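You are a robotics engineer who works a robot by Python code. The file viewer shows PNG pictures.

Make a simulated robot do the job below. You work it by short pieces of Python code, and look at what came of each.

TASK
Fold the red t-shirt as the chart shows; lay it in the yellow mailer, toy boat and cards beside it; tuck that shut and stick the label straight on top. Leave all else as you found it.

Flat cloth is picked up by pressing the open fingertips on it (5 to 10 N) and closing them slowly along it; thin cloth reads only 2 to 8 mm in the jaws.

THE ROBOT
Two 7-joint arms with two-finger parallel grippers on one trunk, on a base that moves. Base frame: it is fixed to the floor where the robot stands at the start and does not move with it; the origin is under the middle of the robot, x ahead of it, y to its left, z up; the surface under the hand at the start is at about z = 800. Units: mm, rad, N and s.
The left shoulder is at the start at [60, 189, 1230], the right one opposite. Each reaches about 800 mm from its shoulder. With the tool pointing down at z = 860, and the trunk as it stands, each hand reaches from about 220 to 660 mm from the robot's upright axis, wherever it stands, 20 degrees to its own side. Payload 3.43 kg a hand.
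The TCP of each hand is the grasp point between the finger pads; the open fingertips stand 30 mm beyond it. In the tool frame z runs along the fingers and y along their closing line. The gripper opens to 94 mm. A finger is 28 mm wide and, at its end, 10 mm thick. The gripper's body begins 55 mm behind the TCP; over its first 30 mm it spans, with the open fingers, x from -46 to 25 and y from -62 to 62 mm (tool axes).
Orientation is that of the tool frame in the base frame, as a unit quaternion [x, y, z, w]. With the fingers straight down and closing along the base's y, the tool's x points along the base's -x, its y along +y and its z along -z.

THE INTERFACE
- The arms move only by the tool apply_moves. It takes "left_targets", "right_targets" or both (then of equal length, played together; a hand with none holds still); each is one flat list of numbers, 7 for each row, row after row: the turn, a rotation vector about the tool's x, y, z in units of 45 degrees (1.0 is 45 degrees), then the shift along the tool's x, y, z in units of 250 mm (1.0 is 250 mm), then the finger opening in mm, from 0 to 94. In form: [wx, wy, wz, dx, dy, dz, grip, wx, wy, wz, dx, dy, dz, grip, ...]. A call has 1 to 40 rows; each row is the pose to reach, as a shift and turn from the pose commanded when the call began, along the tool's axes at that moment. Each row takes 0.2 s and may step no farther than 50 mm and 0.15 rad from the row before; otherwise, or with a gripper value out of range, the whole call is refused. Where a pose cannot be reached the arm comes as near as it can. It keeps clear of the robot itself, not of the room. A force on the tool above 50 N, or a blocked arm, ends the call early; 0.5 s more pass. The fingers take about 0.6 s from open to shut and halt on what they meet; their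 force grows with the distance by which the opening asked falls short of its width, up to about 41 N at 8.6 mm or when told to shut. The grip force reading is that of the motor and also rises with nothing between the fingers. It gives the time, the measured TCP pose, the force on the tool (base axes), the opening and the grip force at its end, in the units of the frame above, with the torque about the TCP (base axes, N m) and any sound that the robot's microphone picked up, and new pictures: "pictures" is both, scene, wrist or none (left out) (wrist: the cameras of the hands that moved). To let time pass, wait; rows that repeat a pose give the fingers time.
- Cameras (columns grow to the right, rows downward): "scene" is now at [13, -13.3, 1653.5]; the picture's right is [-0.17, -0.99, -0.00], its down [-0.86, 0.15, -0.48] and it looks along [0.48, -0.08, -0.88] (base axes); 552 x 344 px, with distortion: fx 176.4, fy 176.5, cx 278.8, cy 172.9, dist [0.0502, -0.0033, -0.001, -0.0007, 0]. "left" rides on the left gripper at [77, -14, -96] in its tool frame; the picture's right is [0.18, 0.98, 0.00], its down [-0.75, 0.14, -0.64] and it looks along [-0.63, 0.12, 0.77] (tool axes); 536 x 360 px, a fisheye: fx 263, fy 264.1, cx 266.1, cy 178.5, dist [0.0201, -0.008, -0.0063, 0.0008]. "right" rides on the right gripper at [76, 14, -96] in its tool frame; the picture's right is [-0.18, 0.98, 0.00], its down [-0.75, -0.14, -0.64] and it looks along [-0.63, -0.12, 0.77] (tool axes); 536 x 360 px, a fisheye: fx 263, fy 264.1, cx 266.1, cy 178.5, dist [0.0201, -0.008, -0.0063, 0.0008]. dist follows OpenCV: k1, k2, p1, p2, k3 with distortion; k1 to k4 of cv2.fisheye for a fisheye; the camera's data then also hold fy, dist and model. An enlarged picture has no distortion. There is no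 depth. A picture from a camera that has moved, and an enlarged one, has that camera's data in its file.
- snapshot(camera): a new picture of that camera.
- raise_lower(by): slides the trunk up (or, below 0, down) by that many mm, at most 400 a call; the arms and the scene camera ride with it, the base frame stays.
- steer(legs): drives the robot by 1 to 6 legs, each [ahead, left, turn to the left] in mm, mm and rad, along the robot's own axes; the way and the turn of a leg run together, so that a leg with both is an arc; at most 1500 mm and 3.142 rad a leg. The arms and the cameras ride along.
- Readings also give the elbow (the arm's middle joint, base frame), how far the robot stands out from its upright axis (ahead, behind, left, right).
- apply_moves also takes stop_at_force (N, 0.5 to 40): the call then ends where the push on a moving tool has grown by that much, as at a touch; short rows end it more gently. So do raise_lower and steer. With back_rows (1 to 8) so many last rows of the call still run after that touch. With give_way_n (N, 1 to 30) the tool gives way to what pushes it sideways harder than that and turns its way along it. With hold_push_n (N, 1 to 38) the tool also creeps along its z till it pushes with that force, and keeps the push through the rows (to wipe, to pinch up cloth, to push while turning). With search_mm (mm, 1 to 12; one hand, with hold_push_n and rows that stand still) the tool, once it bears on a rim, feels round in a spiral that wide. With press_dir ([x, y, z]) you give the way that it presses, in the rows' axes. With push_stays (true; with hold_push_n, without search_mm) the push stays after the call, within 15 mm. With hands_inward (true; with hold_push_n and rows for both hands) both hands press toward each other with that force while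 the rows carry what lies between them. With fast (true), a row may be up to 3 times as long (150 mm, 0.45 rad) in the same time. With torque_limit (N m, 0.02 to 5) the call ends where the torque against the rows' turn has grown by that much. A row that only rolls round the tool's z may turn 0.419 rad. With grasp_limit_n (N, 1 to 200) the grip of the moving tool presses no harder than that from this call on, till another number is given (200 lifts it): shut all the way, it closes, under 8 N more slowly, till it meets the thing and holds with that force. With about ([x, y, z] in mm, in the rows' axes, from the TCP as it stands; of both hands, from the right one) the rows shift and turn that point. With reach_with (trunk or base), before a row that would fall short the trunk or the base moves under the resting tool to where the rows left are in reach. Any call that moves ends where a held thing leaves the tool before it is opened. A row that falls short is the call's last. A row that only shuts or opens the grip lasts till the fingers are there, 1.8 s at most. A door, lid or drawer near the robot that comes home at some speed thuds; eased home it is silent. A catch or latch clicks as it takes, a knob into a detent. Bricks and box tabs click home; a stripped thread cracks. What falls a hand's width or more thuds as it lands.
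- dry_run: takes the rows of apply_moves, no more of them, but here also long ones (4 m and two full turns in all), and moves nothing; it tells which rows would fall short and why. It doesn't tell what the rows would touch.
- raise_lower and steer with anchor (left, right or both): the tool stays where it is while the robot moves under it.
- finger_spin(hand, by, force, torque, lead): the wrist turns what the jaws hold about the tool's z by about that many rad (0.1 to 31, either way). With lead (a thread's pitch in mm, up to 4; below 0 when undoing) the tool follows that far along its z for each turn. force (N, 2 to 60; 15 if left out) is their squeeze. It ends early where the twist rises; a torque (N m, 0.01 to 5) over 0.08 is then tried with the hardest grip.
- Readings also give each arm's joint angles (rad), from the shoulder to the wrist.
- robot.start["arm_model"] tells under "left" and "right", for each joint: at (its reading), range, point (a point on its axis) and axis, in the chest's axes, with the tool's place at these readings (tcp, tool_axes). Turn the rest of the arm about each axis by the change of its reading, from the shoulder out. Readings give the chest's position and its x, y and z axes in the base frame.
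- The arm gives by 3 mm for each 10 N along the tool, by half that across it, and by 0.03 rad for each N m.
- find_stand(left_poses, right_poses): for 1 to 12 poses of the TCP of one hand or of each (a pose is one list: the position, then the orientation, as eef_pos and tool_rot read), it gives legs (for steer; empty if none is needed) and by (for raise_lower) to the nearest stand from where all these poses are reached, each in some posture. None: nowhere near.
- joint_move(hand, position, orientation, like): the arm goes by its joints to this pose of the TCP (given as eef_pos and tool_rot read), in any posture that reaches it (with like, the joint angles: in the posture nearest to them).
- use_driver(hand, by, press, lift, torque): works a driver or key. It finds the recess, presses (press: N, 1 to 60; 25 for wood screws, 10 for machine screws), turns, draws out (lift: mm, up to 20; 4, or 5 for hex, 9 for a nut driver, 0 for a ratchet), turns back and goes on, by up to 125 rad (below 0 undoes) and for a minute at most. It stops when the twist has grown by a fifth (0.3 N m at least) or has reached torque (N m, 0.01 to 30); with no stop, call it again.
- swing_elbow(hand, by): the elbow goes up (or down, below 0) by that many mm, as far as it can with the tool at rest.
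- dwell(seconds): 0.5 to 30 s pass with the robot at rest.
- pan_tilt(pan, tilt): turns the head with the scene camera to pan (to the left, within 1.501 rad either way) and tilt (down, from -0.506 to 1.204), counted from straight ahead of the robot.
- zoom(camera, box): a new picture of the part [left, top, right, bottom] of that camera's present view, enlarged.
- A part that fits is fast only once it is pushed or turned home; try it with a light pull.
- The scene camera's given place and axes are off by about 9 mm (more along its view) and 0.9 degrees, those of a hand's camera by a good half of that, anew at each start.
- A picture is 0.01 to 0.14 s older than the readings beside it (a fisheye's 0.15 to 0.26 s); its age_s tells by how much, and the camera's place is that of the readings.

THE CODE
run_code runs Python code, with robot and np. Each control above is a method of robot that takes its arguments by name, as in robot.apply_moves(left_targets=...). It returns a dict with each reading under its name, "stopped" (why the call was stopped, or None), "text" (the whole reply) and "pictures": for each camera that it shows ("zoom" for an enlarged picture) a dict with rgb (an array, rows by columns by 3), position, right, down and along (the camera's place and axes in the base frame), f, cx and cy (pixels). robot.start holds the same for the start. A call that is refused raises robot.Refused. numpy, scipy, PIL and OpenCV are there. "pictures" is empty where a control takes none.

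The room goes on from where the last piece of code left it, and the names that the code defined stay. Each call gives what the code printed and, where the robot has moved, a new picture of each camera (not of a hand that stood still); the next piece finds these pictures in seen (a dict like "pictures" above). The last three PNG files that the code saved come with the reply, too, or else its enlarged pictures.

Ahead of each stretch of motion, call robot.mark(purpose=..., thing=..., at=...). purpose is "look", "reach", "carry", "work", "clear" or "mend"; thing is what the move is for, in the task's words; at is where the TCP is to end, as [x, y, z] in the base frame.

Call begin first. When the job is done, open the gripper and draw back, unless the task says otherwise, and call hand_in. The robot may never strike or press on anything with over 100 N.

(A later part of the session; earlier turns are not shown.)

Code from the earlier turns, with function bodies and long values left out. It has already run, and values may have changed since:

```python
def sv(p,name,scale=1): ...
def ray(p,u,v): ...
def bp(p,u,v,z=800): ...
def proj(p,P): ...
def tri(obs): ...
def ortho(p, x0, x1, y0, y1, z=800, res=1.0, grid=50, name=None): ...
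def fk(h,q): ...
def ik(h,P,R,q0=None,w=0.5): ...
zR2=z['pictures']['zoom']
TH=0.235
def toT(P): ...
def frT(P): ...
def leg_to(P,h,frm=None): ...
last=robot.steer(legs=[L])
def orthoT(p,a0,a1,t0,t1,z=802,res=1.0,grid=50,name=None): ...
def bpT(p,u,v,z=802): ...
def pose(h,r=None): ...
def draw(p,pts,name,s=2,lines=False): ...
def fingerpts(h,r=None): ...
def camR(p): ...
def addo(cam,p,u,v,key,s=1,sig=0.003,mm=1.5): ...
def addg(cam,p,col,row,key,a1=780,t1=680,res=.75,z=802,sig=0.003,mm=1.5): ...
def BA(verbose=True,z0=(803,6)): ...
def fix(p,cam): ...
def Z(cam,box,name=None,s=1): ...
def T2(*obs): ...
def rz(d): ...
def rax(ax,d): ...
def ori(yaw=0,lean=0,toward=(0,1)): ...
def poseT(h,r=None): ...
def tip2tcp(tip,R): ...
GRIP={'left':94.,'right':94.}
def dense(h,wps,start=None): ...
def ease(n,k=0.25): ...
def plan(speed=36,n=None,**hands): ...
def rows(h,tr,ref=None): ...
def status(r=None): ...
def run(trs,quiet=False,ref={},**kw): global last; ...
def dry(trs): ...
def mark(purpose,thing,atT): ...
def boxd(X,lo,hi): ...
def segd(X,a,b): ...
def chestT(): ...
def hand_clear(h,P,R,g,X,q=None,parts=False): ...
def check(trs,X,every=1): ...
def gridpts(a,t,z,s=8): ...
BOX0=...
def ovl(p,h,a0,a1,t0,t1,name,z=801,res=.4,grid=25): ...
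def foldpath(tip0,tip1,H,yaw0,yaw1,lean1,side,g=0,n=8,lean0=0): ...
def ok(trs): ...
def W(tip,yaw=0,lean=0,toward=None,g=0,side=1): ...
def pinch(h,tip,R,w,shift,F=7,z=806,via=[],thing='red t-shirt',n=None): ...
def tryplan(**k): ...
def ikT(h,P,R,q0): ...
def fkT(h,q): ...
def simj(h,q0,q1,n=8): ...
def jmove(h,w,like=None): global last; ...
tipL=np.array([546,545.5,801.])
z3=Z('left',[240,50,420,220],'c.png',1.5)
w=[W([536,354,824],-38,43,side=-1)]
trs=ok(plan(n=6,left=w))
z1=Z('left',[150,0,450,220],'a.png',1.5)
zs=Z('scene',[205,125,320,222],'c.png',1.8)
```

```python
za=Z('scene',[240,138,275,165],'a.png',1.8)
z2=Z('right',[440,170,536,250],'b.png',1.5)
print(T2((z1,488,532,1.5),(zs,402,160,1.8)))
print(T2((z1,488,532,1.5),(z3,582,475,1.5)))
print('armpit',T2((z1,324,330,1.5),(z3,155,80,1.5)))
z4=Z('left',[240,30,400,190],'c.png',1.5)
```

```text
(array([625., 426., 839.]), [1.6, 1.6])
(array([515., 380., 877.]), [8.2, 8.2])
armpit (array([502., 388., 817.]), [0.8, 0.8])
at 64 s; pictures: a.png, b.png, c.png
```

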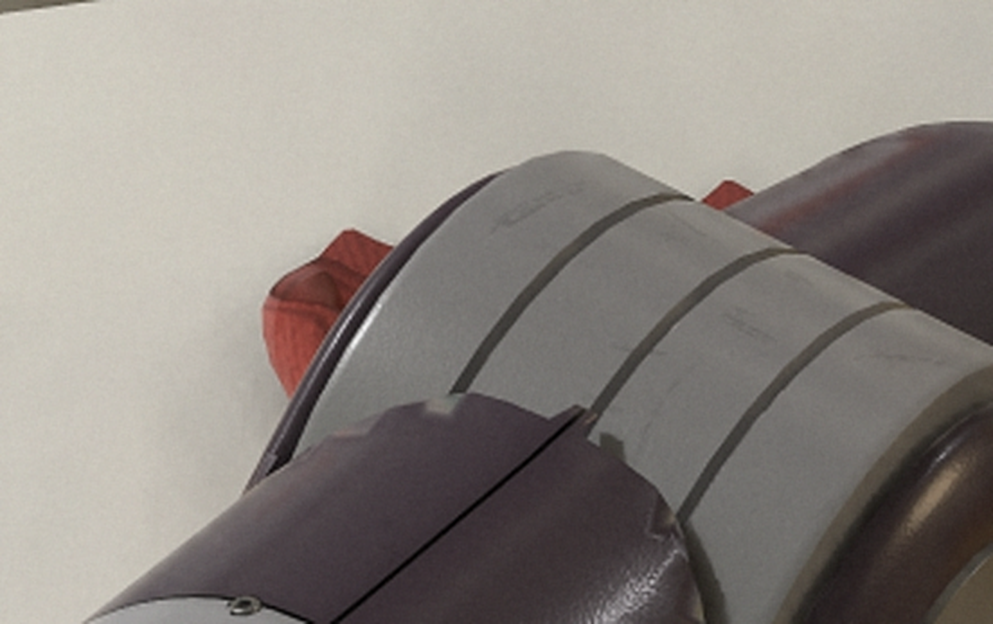

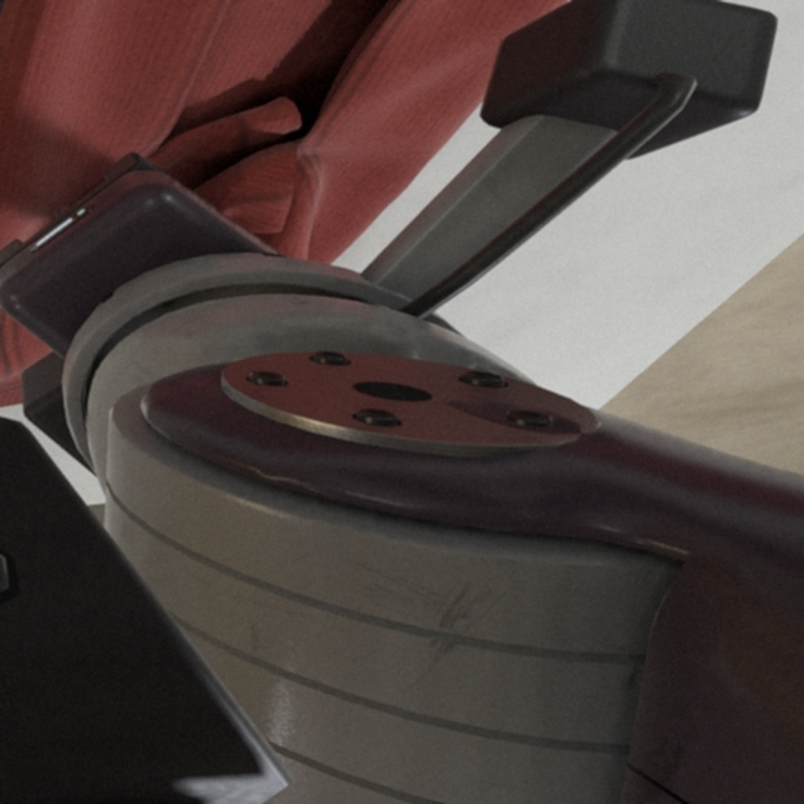

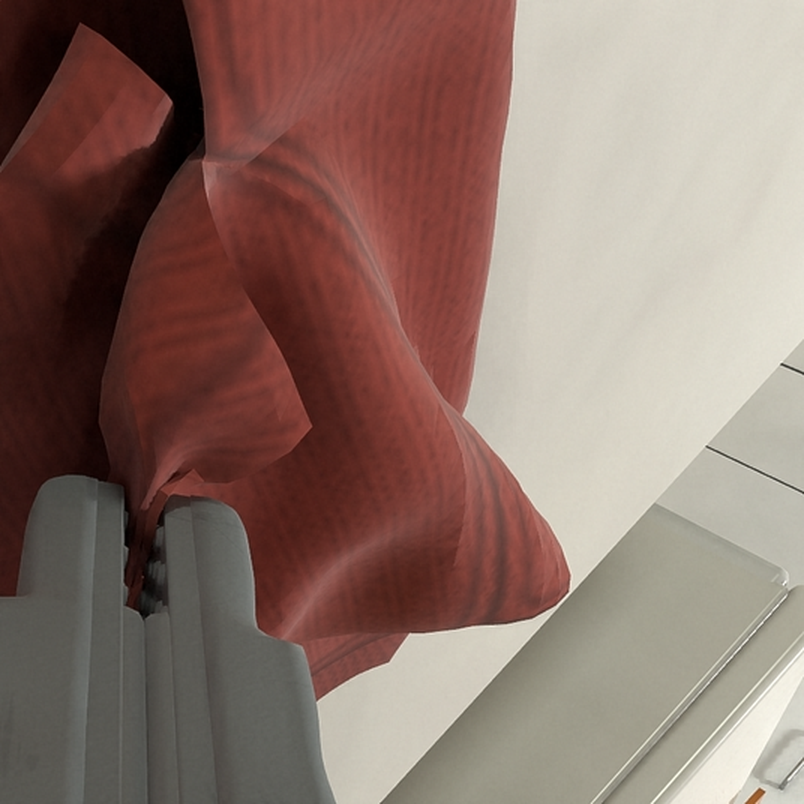

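```python
w=[W([540,357,826],-36,42,side=-1,g=18),W([524,330,832],-34,36,side=-1,g=18)]
trs=ok(plan(n=7,left=w)); check(trs,BOX0,3)
mark('clear','red t-shirt, left sleeve',w[-1][0])
run(trs,quiet=True)
w=[W([515,335,872],-28,28,side=-1,g=22),W([470,450,915],-12,10,side=-1,g=28),W([420,545,920],0,0,g=30)]
trs=ok(plan(left=w)); check(trs,BOX0,3)
mark('clear','red t-shirt, left side',w[-1][0])
run(trs); print(last['left_joint angles'])
zs=Z('scene',[205,125,320,222]); orthoT(zs,200,720,150,650,res=.7,name='a.png',z=806)
z1=Z('left',[0,0,260,220],'b.png',1.5)
za=Z('scene',[238,140,288,180],'c.png',1.8)
```

```text
left [(86, 'fore'), (76, 'fore')] q [-0.71  1.39  0.29  0.81 -0.83  0.94  0.72]
left [(94, 'fore'), (228, 'fore'), (351, 'body')] q [-0.11  0.61  0.53  1.66 -0.15  0.34  0.2 ]
left tcp [420.7 545.1 949.1] tip [420.6 545.1 919.1] z [-0. -0. -1.] F [ 0.1 -0.2 -0.3] w 30.4 gf 0.0
right tcp [349.   69.  977.6] tip [349.   69.2 947.6] z [ 0.    0.01 -1.  ] F [-0.4  0.2 -0.2] w 30.4 gf 0.1
stopped None t 71.7 chest [   7.  359. 1233.]
["left joints allow a turn about the tool's z of: [2.967, -2.967]"]
[0.0, 0.553, 0.583, 1.712, 0.01, 0.293, -0.007]
at 72 s; pictures: scene, left, a.png, b.png, c.png
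```

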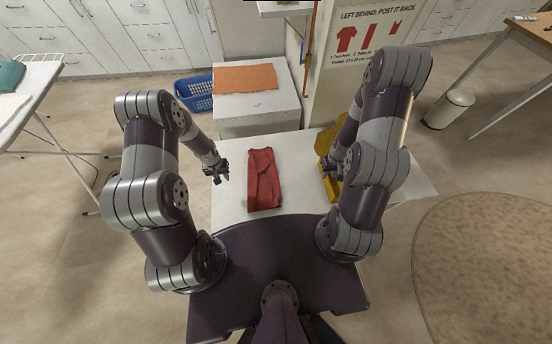

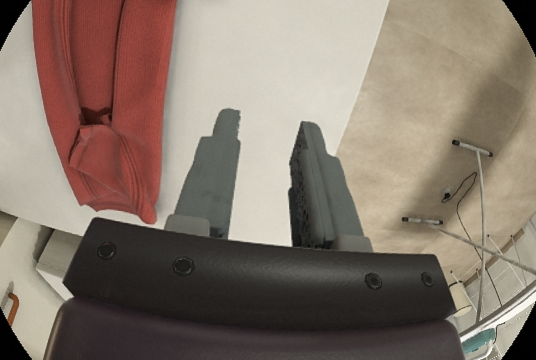

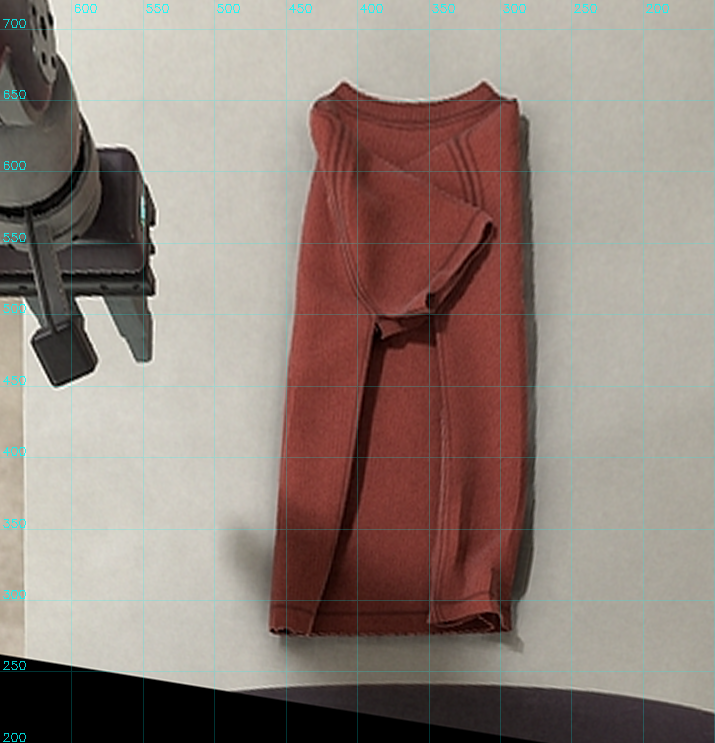

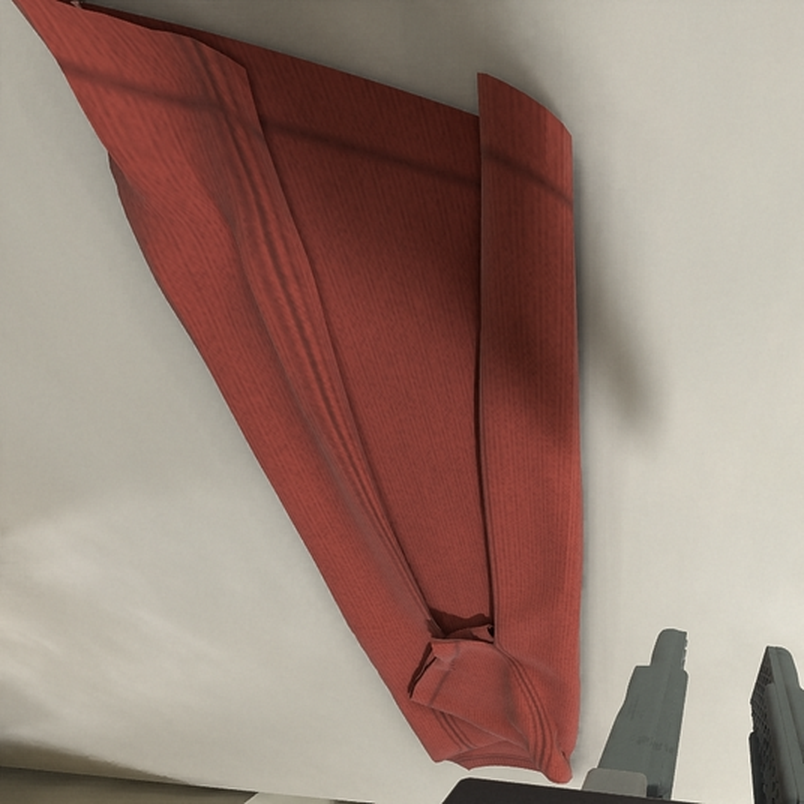

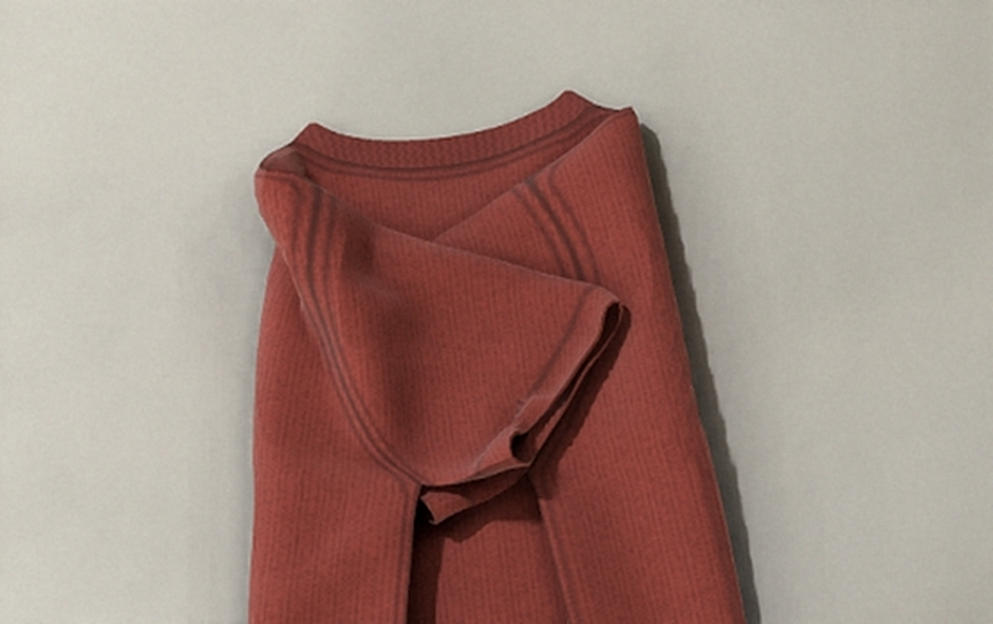

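```python
zl5=Z('left',[100,0,536,40],'a.png',1.5)
zr5=Z('right',[280,0,536,40],'b.png',1.5)
zr6=Z('right',[0,0,300,40],'c.png',1.5)
print(last['stands out'],last['robot x, y, heading'],toT(list(last['robot x, y, heading'][:2])+[0]))
```

```text
[460.0, 230.0, 250.0, 340.0] [-77.9, 350.6, 0.226] [  5.87588353 359.10199664   0.        ]
at 72 s; pictures: a.png, b.png, c.png
```

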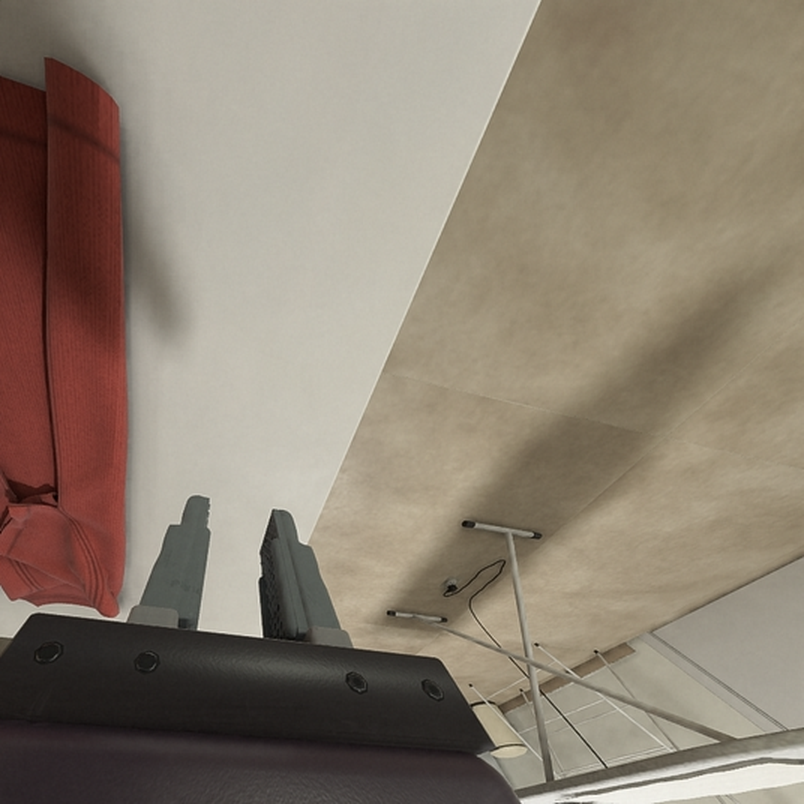

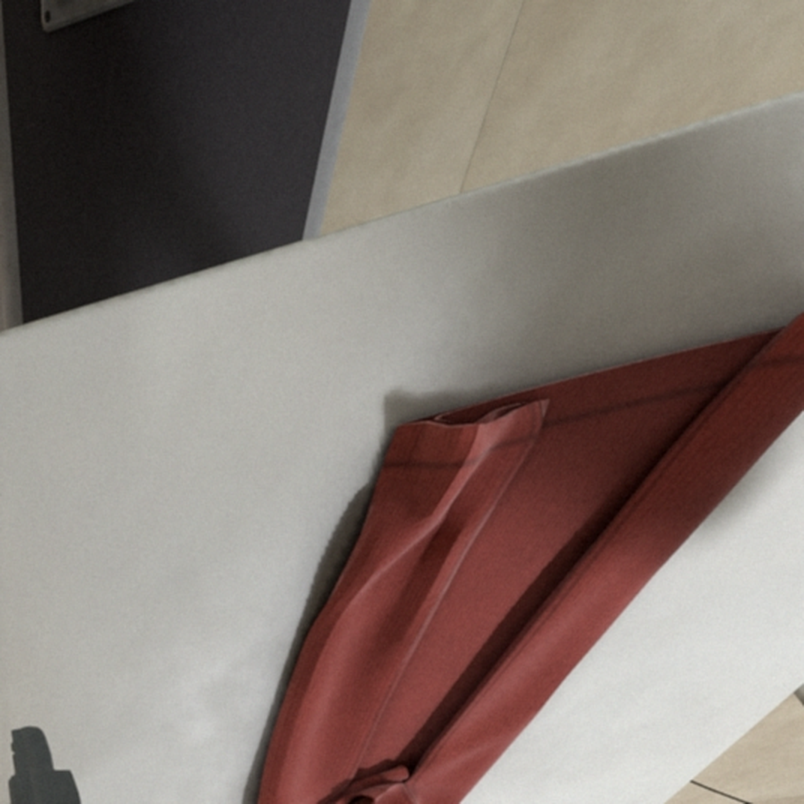

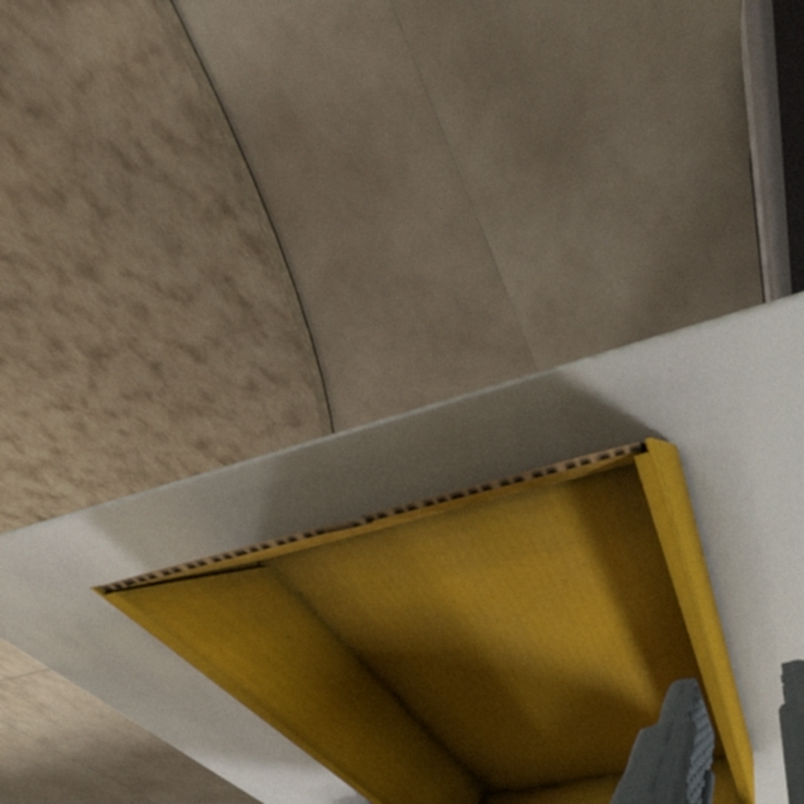

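```python
zR2f=fix(zR2,'right')
for n,(u,v) in dict(foot1=(521,264),foot1b=(545,232),foot2=(72,495)).items(): print(n,bpT(zR2f,u/1.5,v/1.5,0).round(0))
for z in(100,150,200,250): print(z,bpT(zr5,310/1.5,240/1.5,z).round(0),bpT(zr6,748/1.5,290/1.5,z).round(0),bp(zR2f,128/1.5,412/1.5,z-100).round(0))
# shoulder grips as they would be seen from a stand 95 ahead, 60 right
off=np.array([95,-60,0])
def WA(tip,h,lean=0,g=0,out=0):
    "closing along a, camera outward; lean>0: wrist away from the robot"
    s=1 if h=='left' else -1
    R=ori(-90*s,lean,(1,0))
    if out: R=rax([1,0,0],-out*s)@R
    return (tip2tcp(tip,R),R,g)
tryplan(left=[WA(np.array([645,428,870])-off,'left',4,38),WA(np.array([645,428,800])-off,'left',4,38)],right=[W([400,200,930],45,0,g=34),WA(np.array([645,300,870])-off,'right',4,38),WA(np.array([645,300,800])-off,'right',4,38)])
for h,t in(('left',428),('right',300)):
    w=WA(np.array([645,t,800])-off,h,4,38); print(h,ikT(h,w[0],w[1],last[h+'_joint angles']))
```

```text
foot1 [266. 555.   0.]
foot1b [238. 584.   0.]
foot2 [ 260. -429.    0.]
100 [ 65. 616. 100.] [ 52. 126. 100.] [ 211. -187.    0.]
150 [ 76. 589. 150.] [ 64. 124. 150.] [ 213. -190.   50.]
200 [ 87. 561. 200.] [ 76. 122. 200.] [ 214. -194.  100.]
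250 [ 98. 533. 250.] [ 87. 120. 250.] [ 216. -198.  150.]
24 every row is in reach
left (array([-0.11509037,  1.36213808,  0.21705954,  0.91965847,  0.01240949,
        0.71189332, -1.46033818]), np.float64(0.0031266115334845374), np.float64(2.3782662510281322e-05))
right (array([-0.36581796,  1.65791923, -0.17730891,  0.86669416,  0.03271582,
        0.85936975, -1.23222845]), np.float64(0.00704331539794214), np.float64(3.962284359422446e-05))
at 72 s; pictures: scene
```

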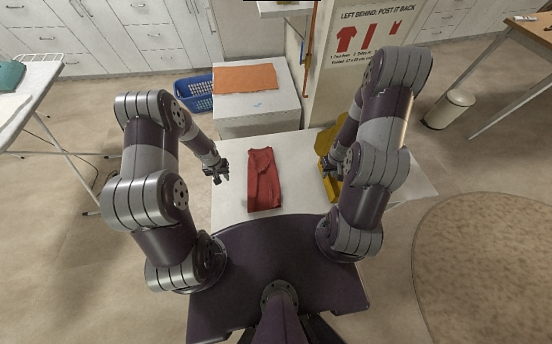

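```python
off=np.array([95,-64,0])
trs=ok(plan(left=[WA(np.array([643,422,880])-off,'left',4,40)],right=[W([400,200,930],40,0,g=34),WA(np.array([643,296,880])-off,'right',4,40)]))
check(trs,BOX0,3)
mark('reach','red t-shirt, shoulders',[643,360,910])
run(trs)
def goT(*pts):
    global last
    frm=list(last['robot x, y, heading']); legs=[]
    for p in pts:
        P=frT([p[0],p[1],0]); h=TH+(p[2] if len(p)>2 else 0)
        legs.append(leg_to(P,h,frm)); frm=[P[0],P[1],h]
    return legs
def drive(*pts,**k):
    global last
    legs=goT(*pts); last=robot.steer(legs=legs,**k); status(); x,y,h=last['robot x, y, heading']; print('base',toT([x,y,0]).round(1),round(h-TH,3))
drive((10,297,-.009),(101,295,-.009))
z1=Z('left',[120,20,420,230],'a.png',1.5)
z2=Z('right',[120,20,420,230],'b.png',1.5)
zs=Z('scene',[205,125,320,222],'c.png',1.8)
```

```text
left [(381, 'body'), (362, 'body'), (347, 'body'), (339, 'body'), (336, 'body'), (338, 'body')] q [-0.12  1.08  0.3   1.08  0.01  0.75 -1.43]
right [(70, 'f2'), (62, 'body'), (88, 'body'), (113, 'body'), (117, 'cam'), (155, 'cam')] q [-0.36  1.37 -0.17  1.18  0.03  0.82 -1.21]
left tcp [550.4 486.3 909.6] tip [548.1 486.3 879.7] z [-0.07 -0.   -1.  ] F [-0.2 -0.1 -0.2] w 39.1 gf 0.1
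right tcp [551.1 359.6 909.2] tip [548.9 359.5 879.3] z [-0.07 -0.   -1.  ] F [-0.3  0.2  0.2] w 39.1 gf 0.1
stopped None t 76.5 chest [   9.  360. 1233.]
["left joints allow a turn about the tool's z of: [1.396, -4.363]", "right joints allow a turn about the tool's z of: [4.189, -1.745]"]
left tcp [647.4 422.3 909.6] tip [645.2 422.3 879.7] z [-0.07  0.   -1.  ] F [-0.6  0.  -0.2] w 39.1 gf 0.0
right tcp [647.7 295.6 910.1] tip [645.6 295.6 880.2] z [-0.07 -0.   -1.  ] F [-0.6  0.2  0.3] w 39.1 gf 0.0
stopped None t 78.9 chest [ 106.  296. 1233.]
base [104.5 297.    0. ] -0.009
at 79 s; pictures: scene, right, left, a.png, b.png, c.png
```

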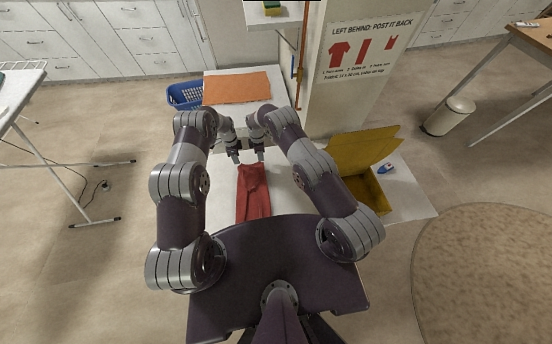

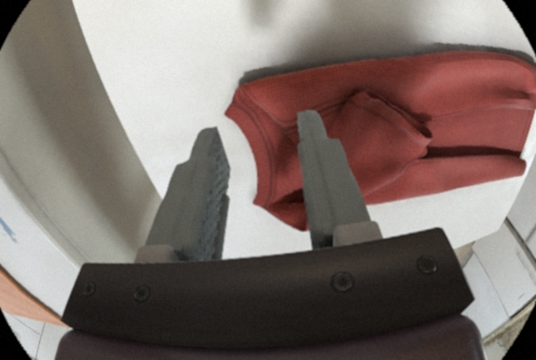

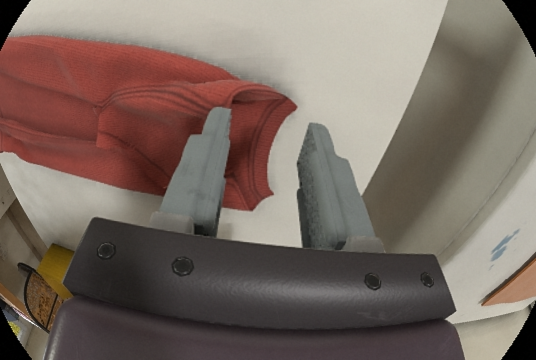

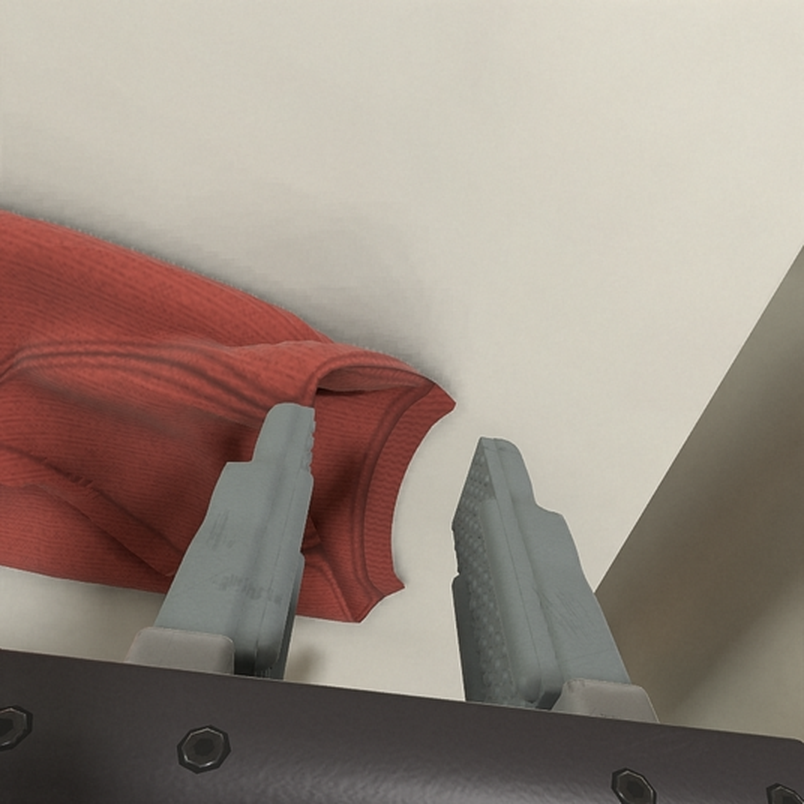

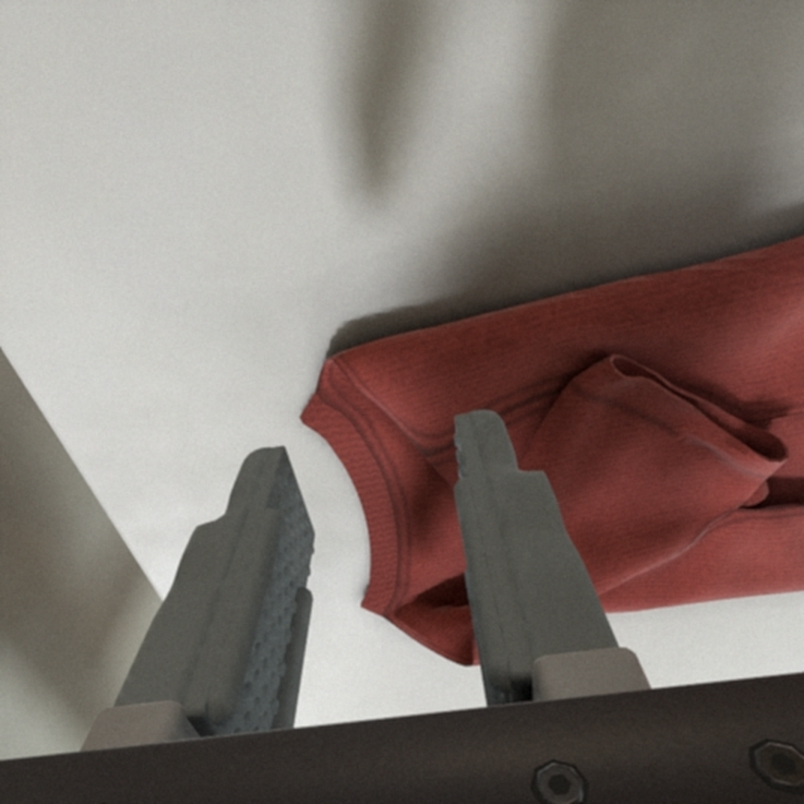

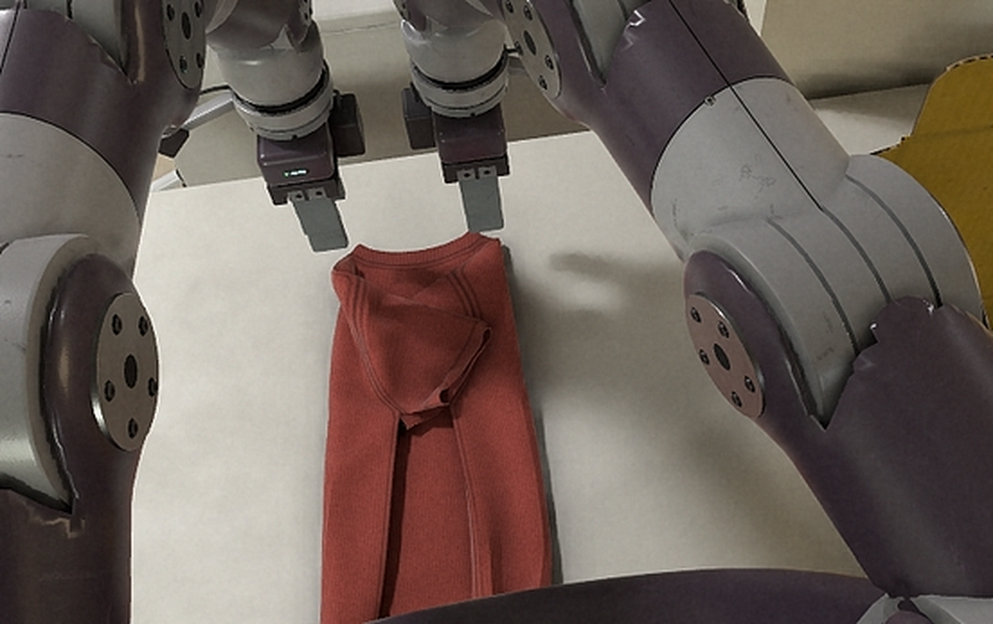

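```python
print('colL',T2((z1,455,405,1.5),(z2,361,604,1.5),(zs,357,245,1.8)),bpT(z1,455/1.5,405/1.5,802).round(0))
print('colR',T2((z1,404,588,1.5),(z2,300,417,1.5),(zs,475,232,1.8)),bpT(z2,300/1.5,417/1.5,802).round(0))
print('cornerR',T2((z1,362,622,1.5),(z2,327,358,1.5),(zs,499,239,1.8)))
print('peak',T2((z1,325,350,1.5),(z2,470,663,1.5),(zs,333,270,1.8)))
ovl(z1,'left',540,700,340,500,'a.png',z=803,res=.25)
ovl(z2,'right',540,700,230,390,'b.png',z=803,res=.25)
Z('scene',[238,152,262,178],'c.png',1.8)
```

```text
colL (array([669., 411., 800.]), [2.2, 3.1, 1.6]) [667. 411. 802.]
colR (array([670., 309., 797.]), [2.0, 5.0, 3.3]) [674. 308. 802.]
cornerR (array([654., 287., 805.]), [2.8, 4.8, 2.6])
peak (array([623., 430., 833.]), [4.1, 2.1, 2.5])
at 79 s; pictures: a.png, b.png, c.png
```

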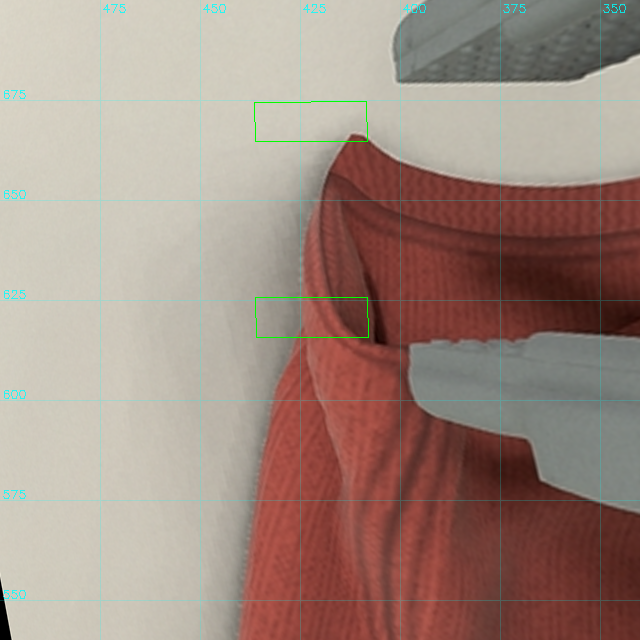

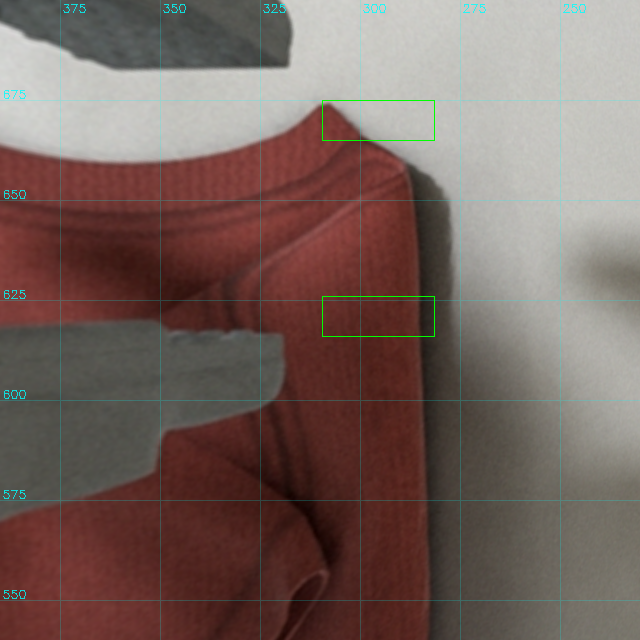

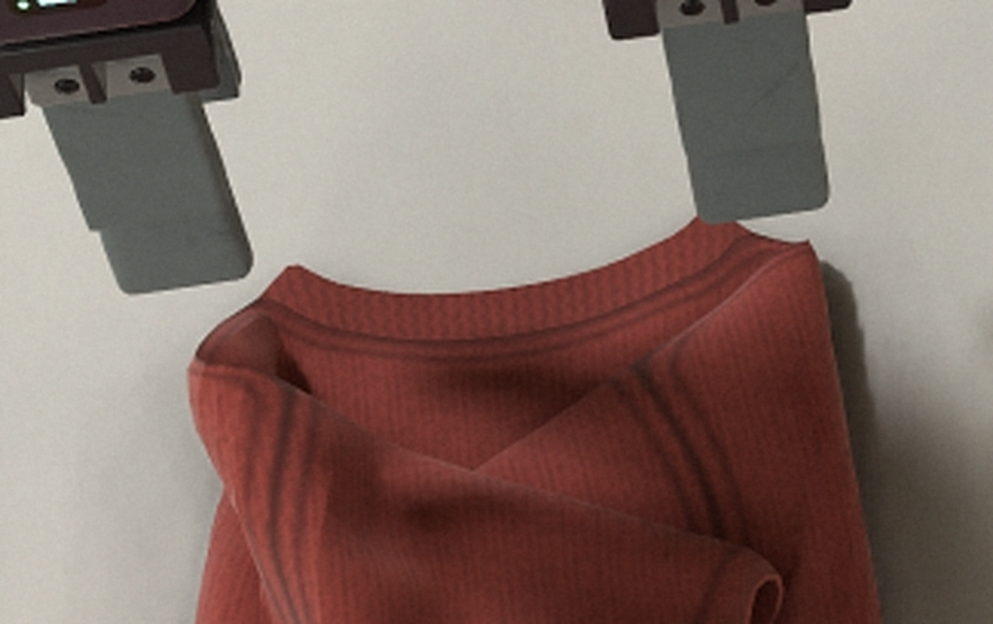

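```python
wl=[WA([638,412,848],'left',5,42),WA([641,416,830],'left',5,42),WA([647,428,814],'left',5,42),WA([648,429,807],'left',5,42)]
wr=[WA([652,294,848],'right',5,42),WA([654,297,825],'right',5,42),WA([654,298,807],'right',5,42)]
trs=ok(plan(n=11,left=wl,right=wr))
mark('reach','red t-shirt, shoulders',[650,363,832])
run(trs)
z1=Z('left',[150,40,380,210],'a.png',1.5)
z2=Z('right',[150,40,380,210],'b.png',1.5)
zs=Z('scene',[232,148,272,185],'c.png',1.8)
```

```text
left tcp [650.5 429.3 836.3] tip [647.9 429.4 806.4] z [-0.09  0.   -1.  ] F [ 0.1 -0.1  0.2] w 42.2 gf 0.0
right tcp [657.4 297.7 836.7] tip [654.8 297.6 806.8] z [-0.09 -0.   -1.  ] F [-0.3  0.2  0. ] w 42.2 gf 0.1
stopped None t 81.5 chest [ 106.  296. 1233.]
["left joints allow a turn about the tool's z of: [1.396, -4.363]", "right joints allow a turn about the tool's z of: [4.189, -1.745]"]
at 81 s; pictures: scene, right, left, a.png, b.png, c.png
```

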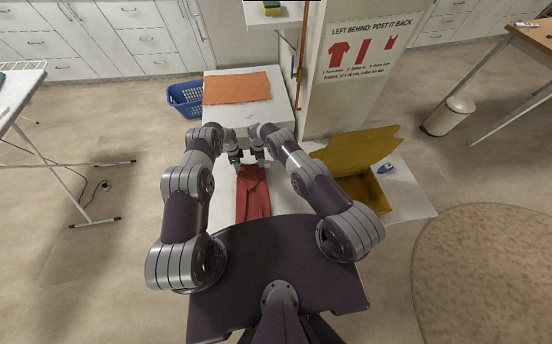

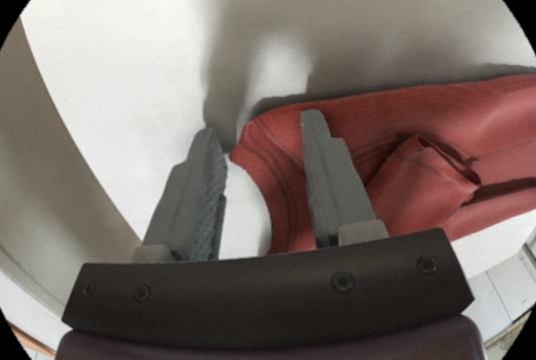

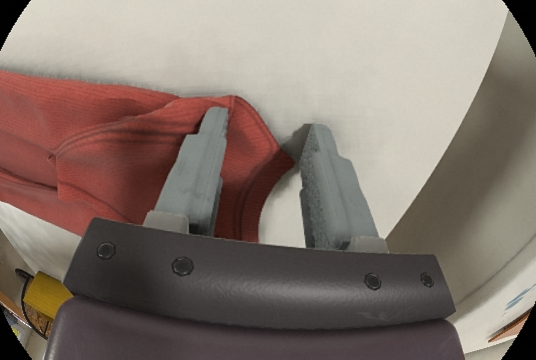

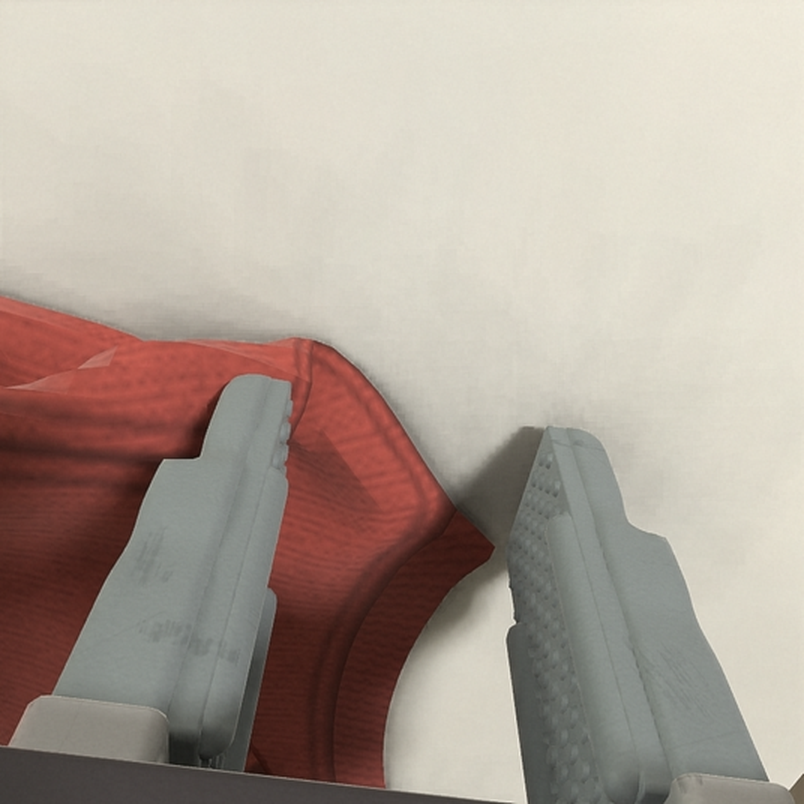

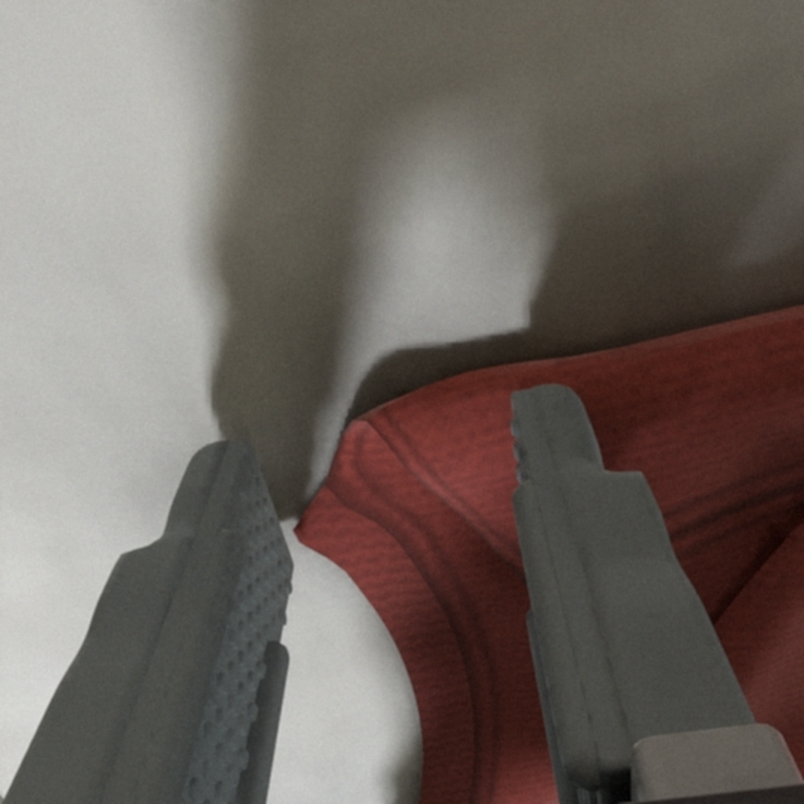

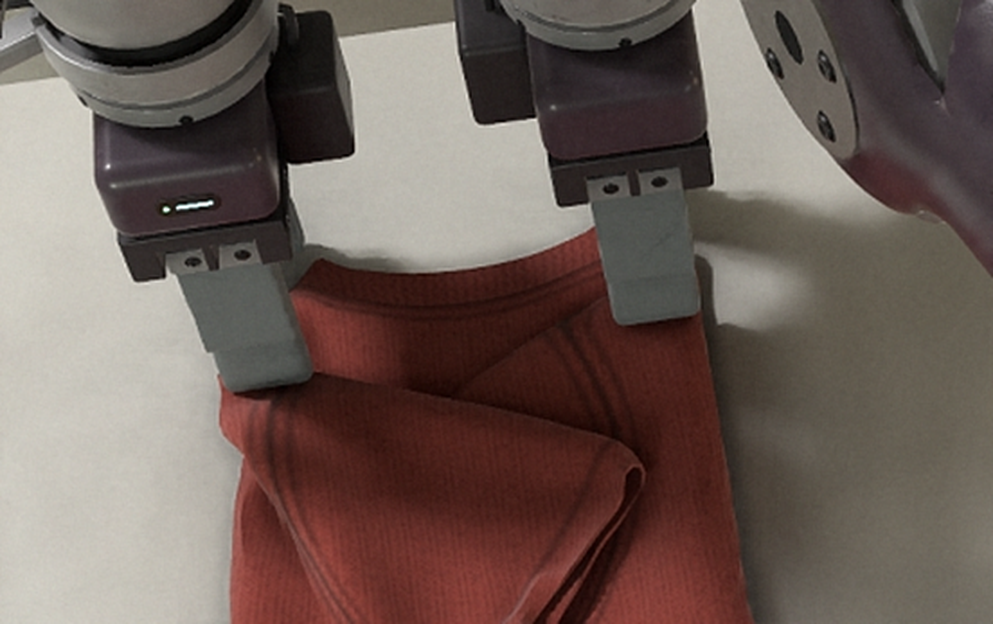

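```python
wl=[WA([645,427,822],'left',5,48),WA([638,427,821],'left',5,52),WA([642,430,807],'left',5,52)]
mark('reach','red t-shirt, left shoulder',wl[-1][0])
run(ok(plan(n=6,left=wl)))
z1=Z('left',[150,40,380,210],'a.png',1.5)
zs=Z('scene',[232,148,272,185],'c.png',1.8)
```

```text
left tcp [644.4 429.9 837.2] tip [641.7 429.9 807.3] z [-0.09  0.   -1.  ] F [-0.3  0.2  0.2] w 52.4 gf 0.2
right tcp [657.6 297.6 836.9] tip [654.9 297.5 807. ] z [-0.09 -0.   -1.  ] F [-0.3  0.3  0.2] w 42.2 gf 0.0
stopped None t 83.3 chest [ 106.  296. 1233.]
["left joints allow a turn about the tool's z of: [1.396, -4.363]"]
at 83 s; pictures: scene, left, a.png, c.png
```

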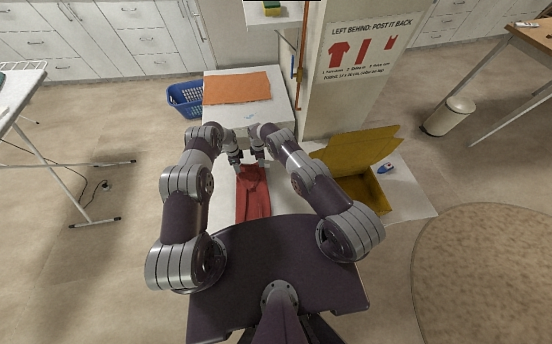

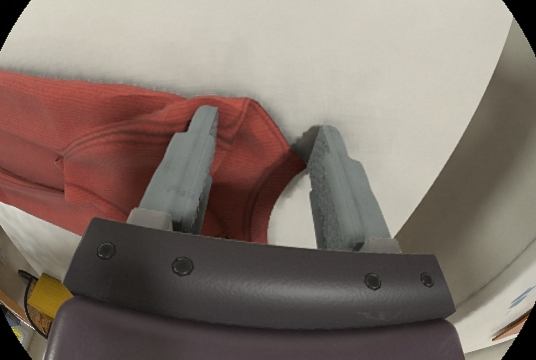

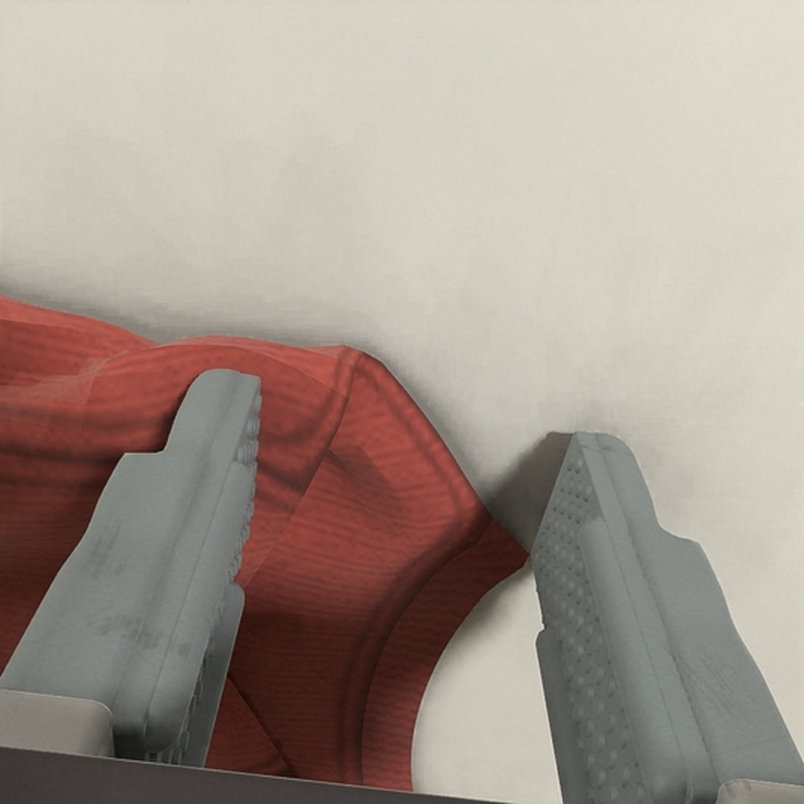

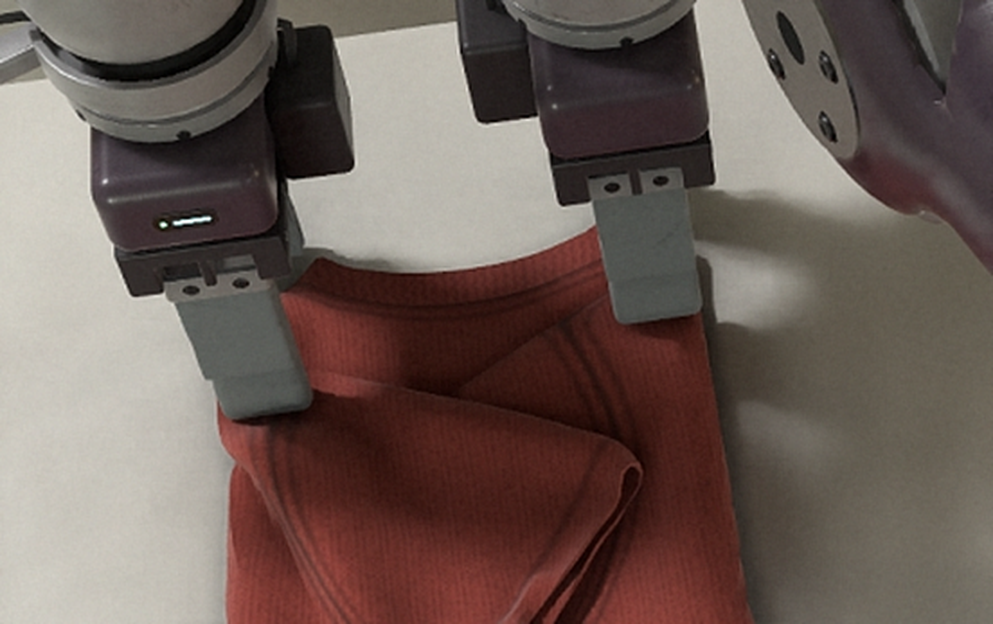

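```python
def closerows(h,shift,n=9,wend=6,pre=4,post=4):
    P,R=poseT(h); w=GRIP[h]; gs=np.linspace(w,13,n+1)[1:]
    return [(P,R,w)]*pre+[(P+np.array(shift)*(w-g)/2,R,g) for g in gs]+[(P+np.array(shift)*(w-wend)/2,R,0)]*post
mark('reach','red t-shirt, shoulders',[628,363,830])
run({h:closerows(h,[-1,0,0],n=8) for h in('left','right')},hold_push_n=7)
z1=Z('left',[150,40,380,210],'a.png',1.5)
z2=Z('right',[150,40,380,210],'b.png',1.5)
zs=Z('scene',[232,148,272,185],'c.png',1.8)
```

```text
left tcp [623.1 429.3 833.4] tip [620.6 429.2 803.5] z [-0.08 -0.   -1.  ] F [ 1.6 -0.8  6.6] w 4.9 gf 9.2
right tcp [639.2 297.8 831.1] tip [636.8 298.  801.2] z [-0.08  0.01 -1.  ] F [0.7 0.  6.5] w 5.3 gf 6.6
stopped None t 86.7 chest [ 105.  295. 1233.]
["left joints allow a turn about the tool's z of: [1.396, -4.363]", "right joints allow a turn about the tool's z of: [4.189, -1.745]"]
at 87 s; pictures: scene, right, left, a.png, b.png, c.png
```

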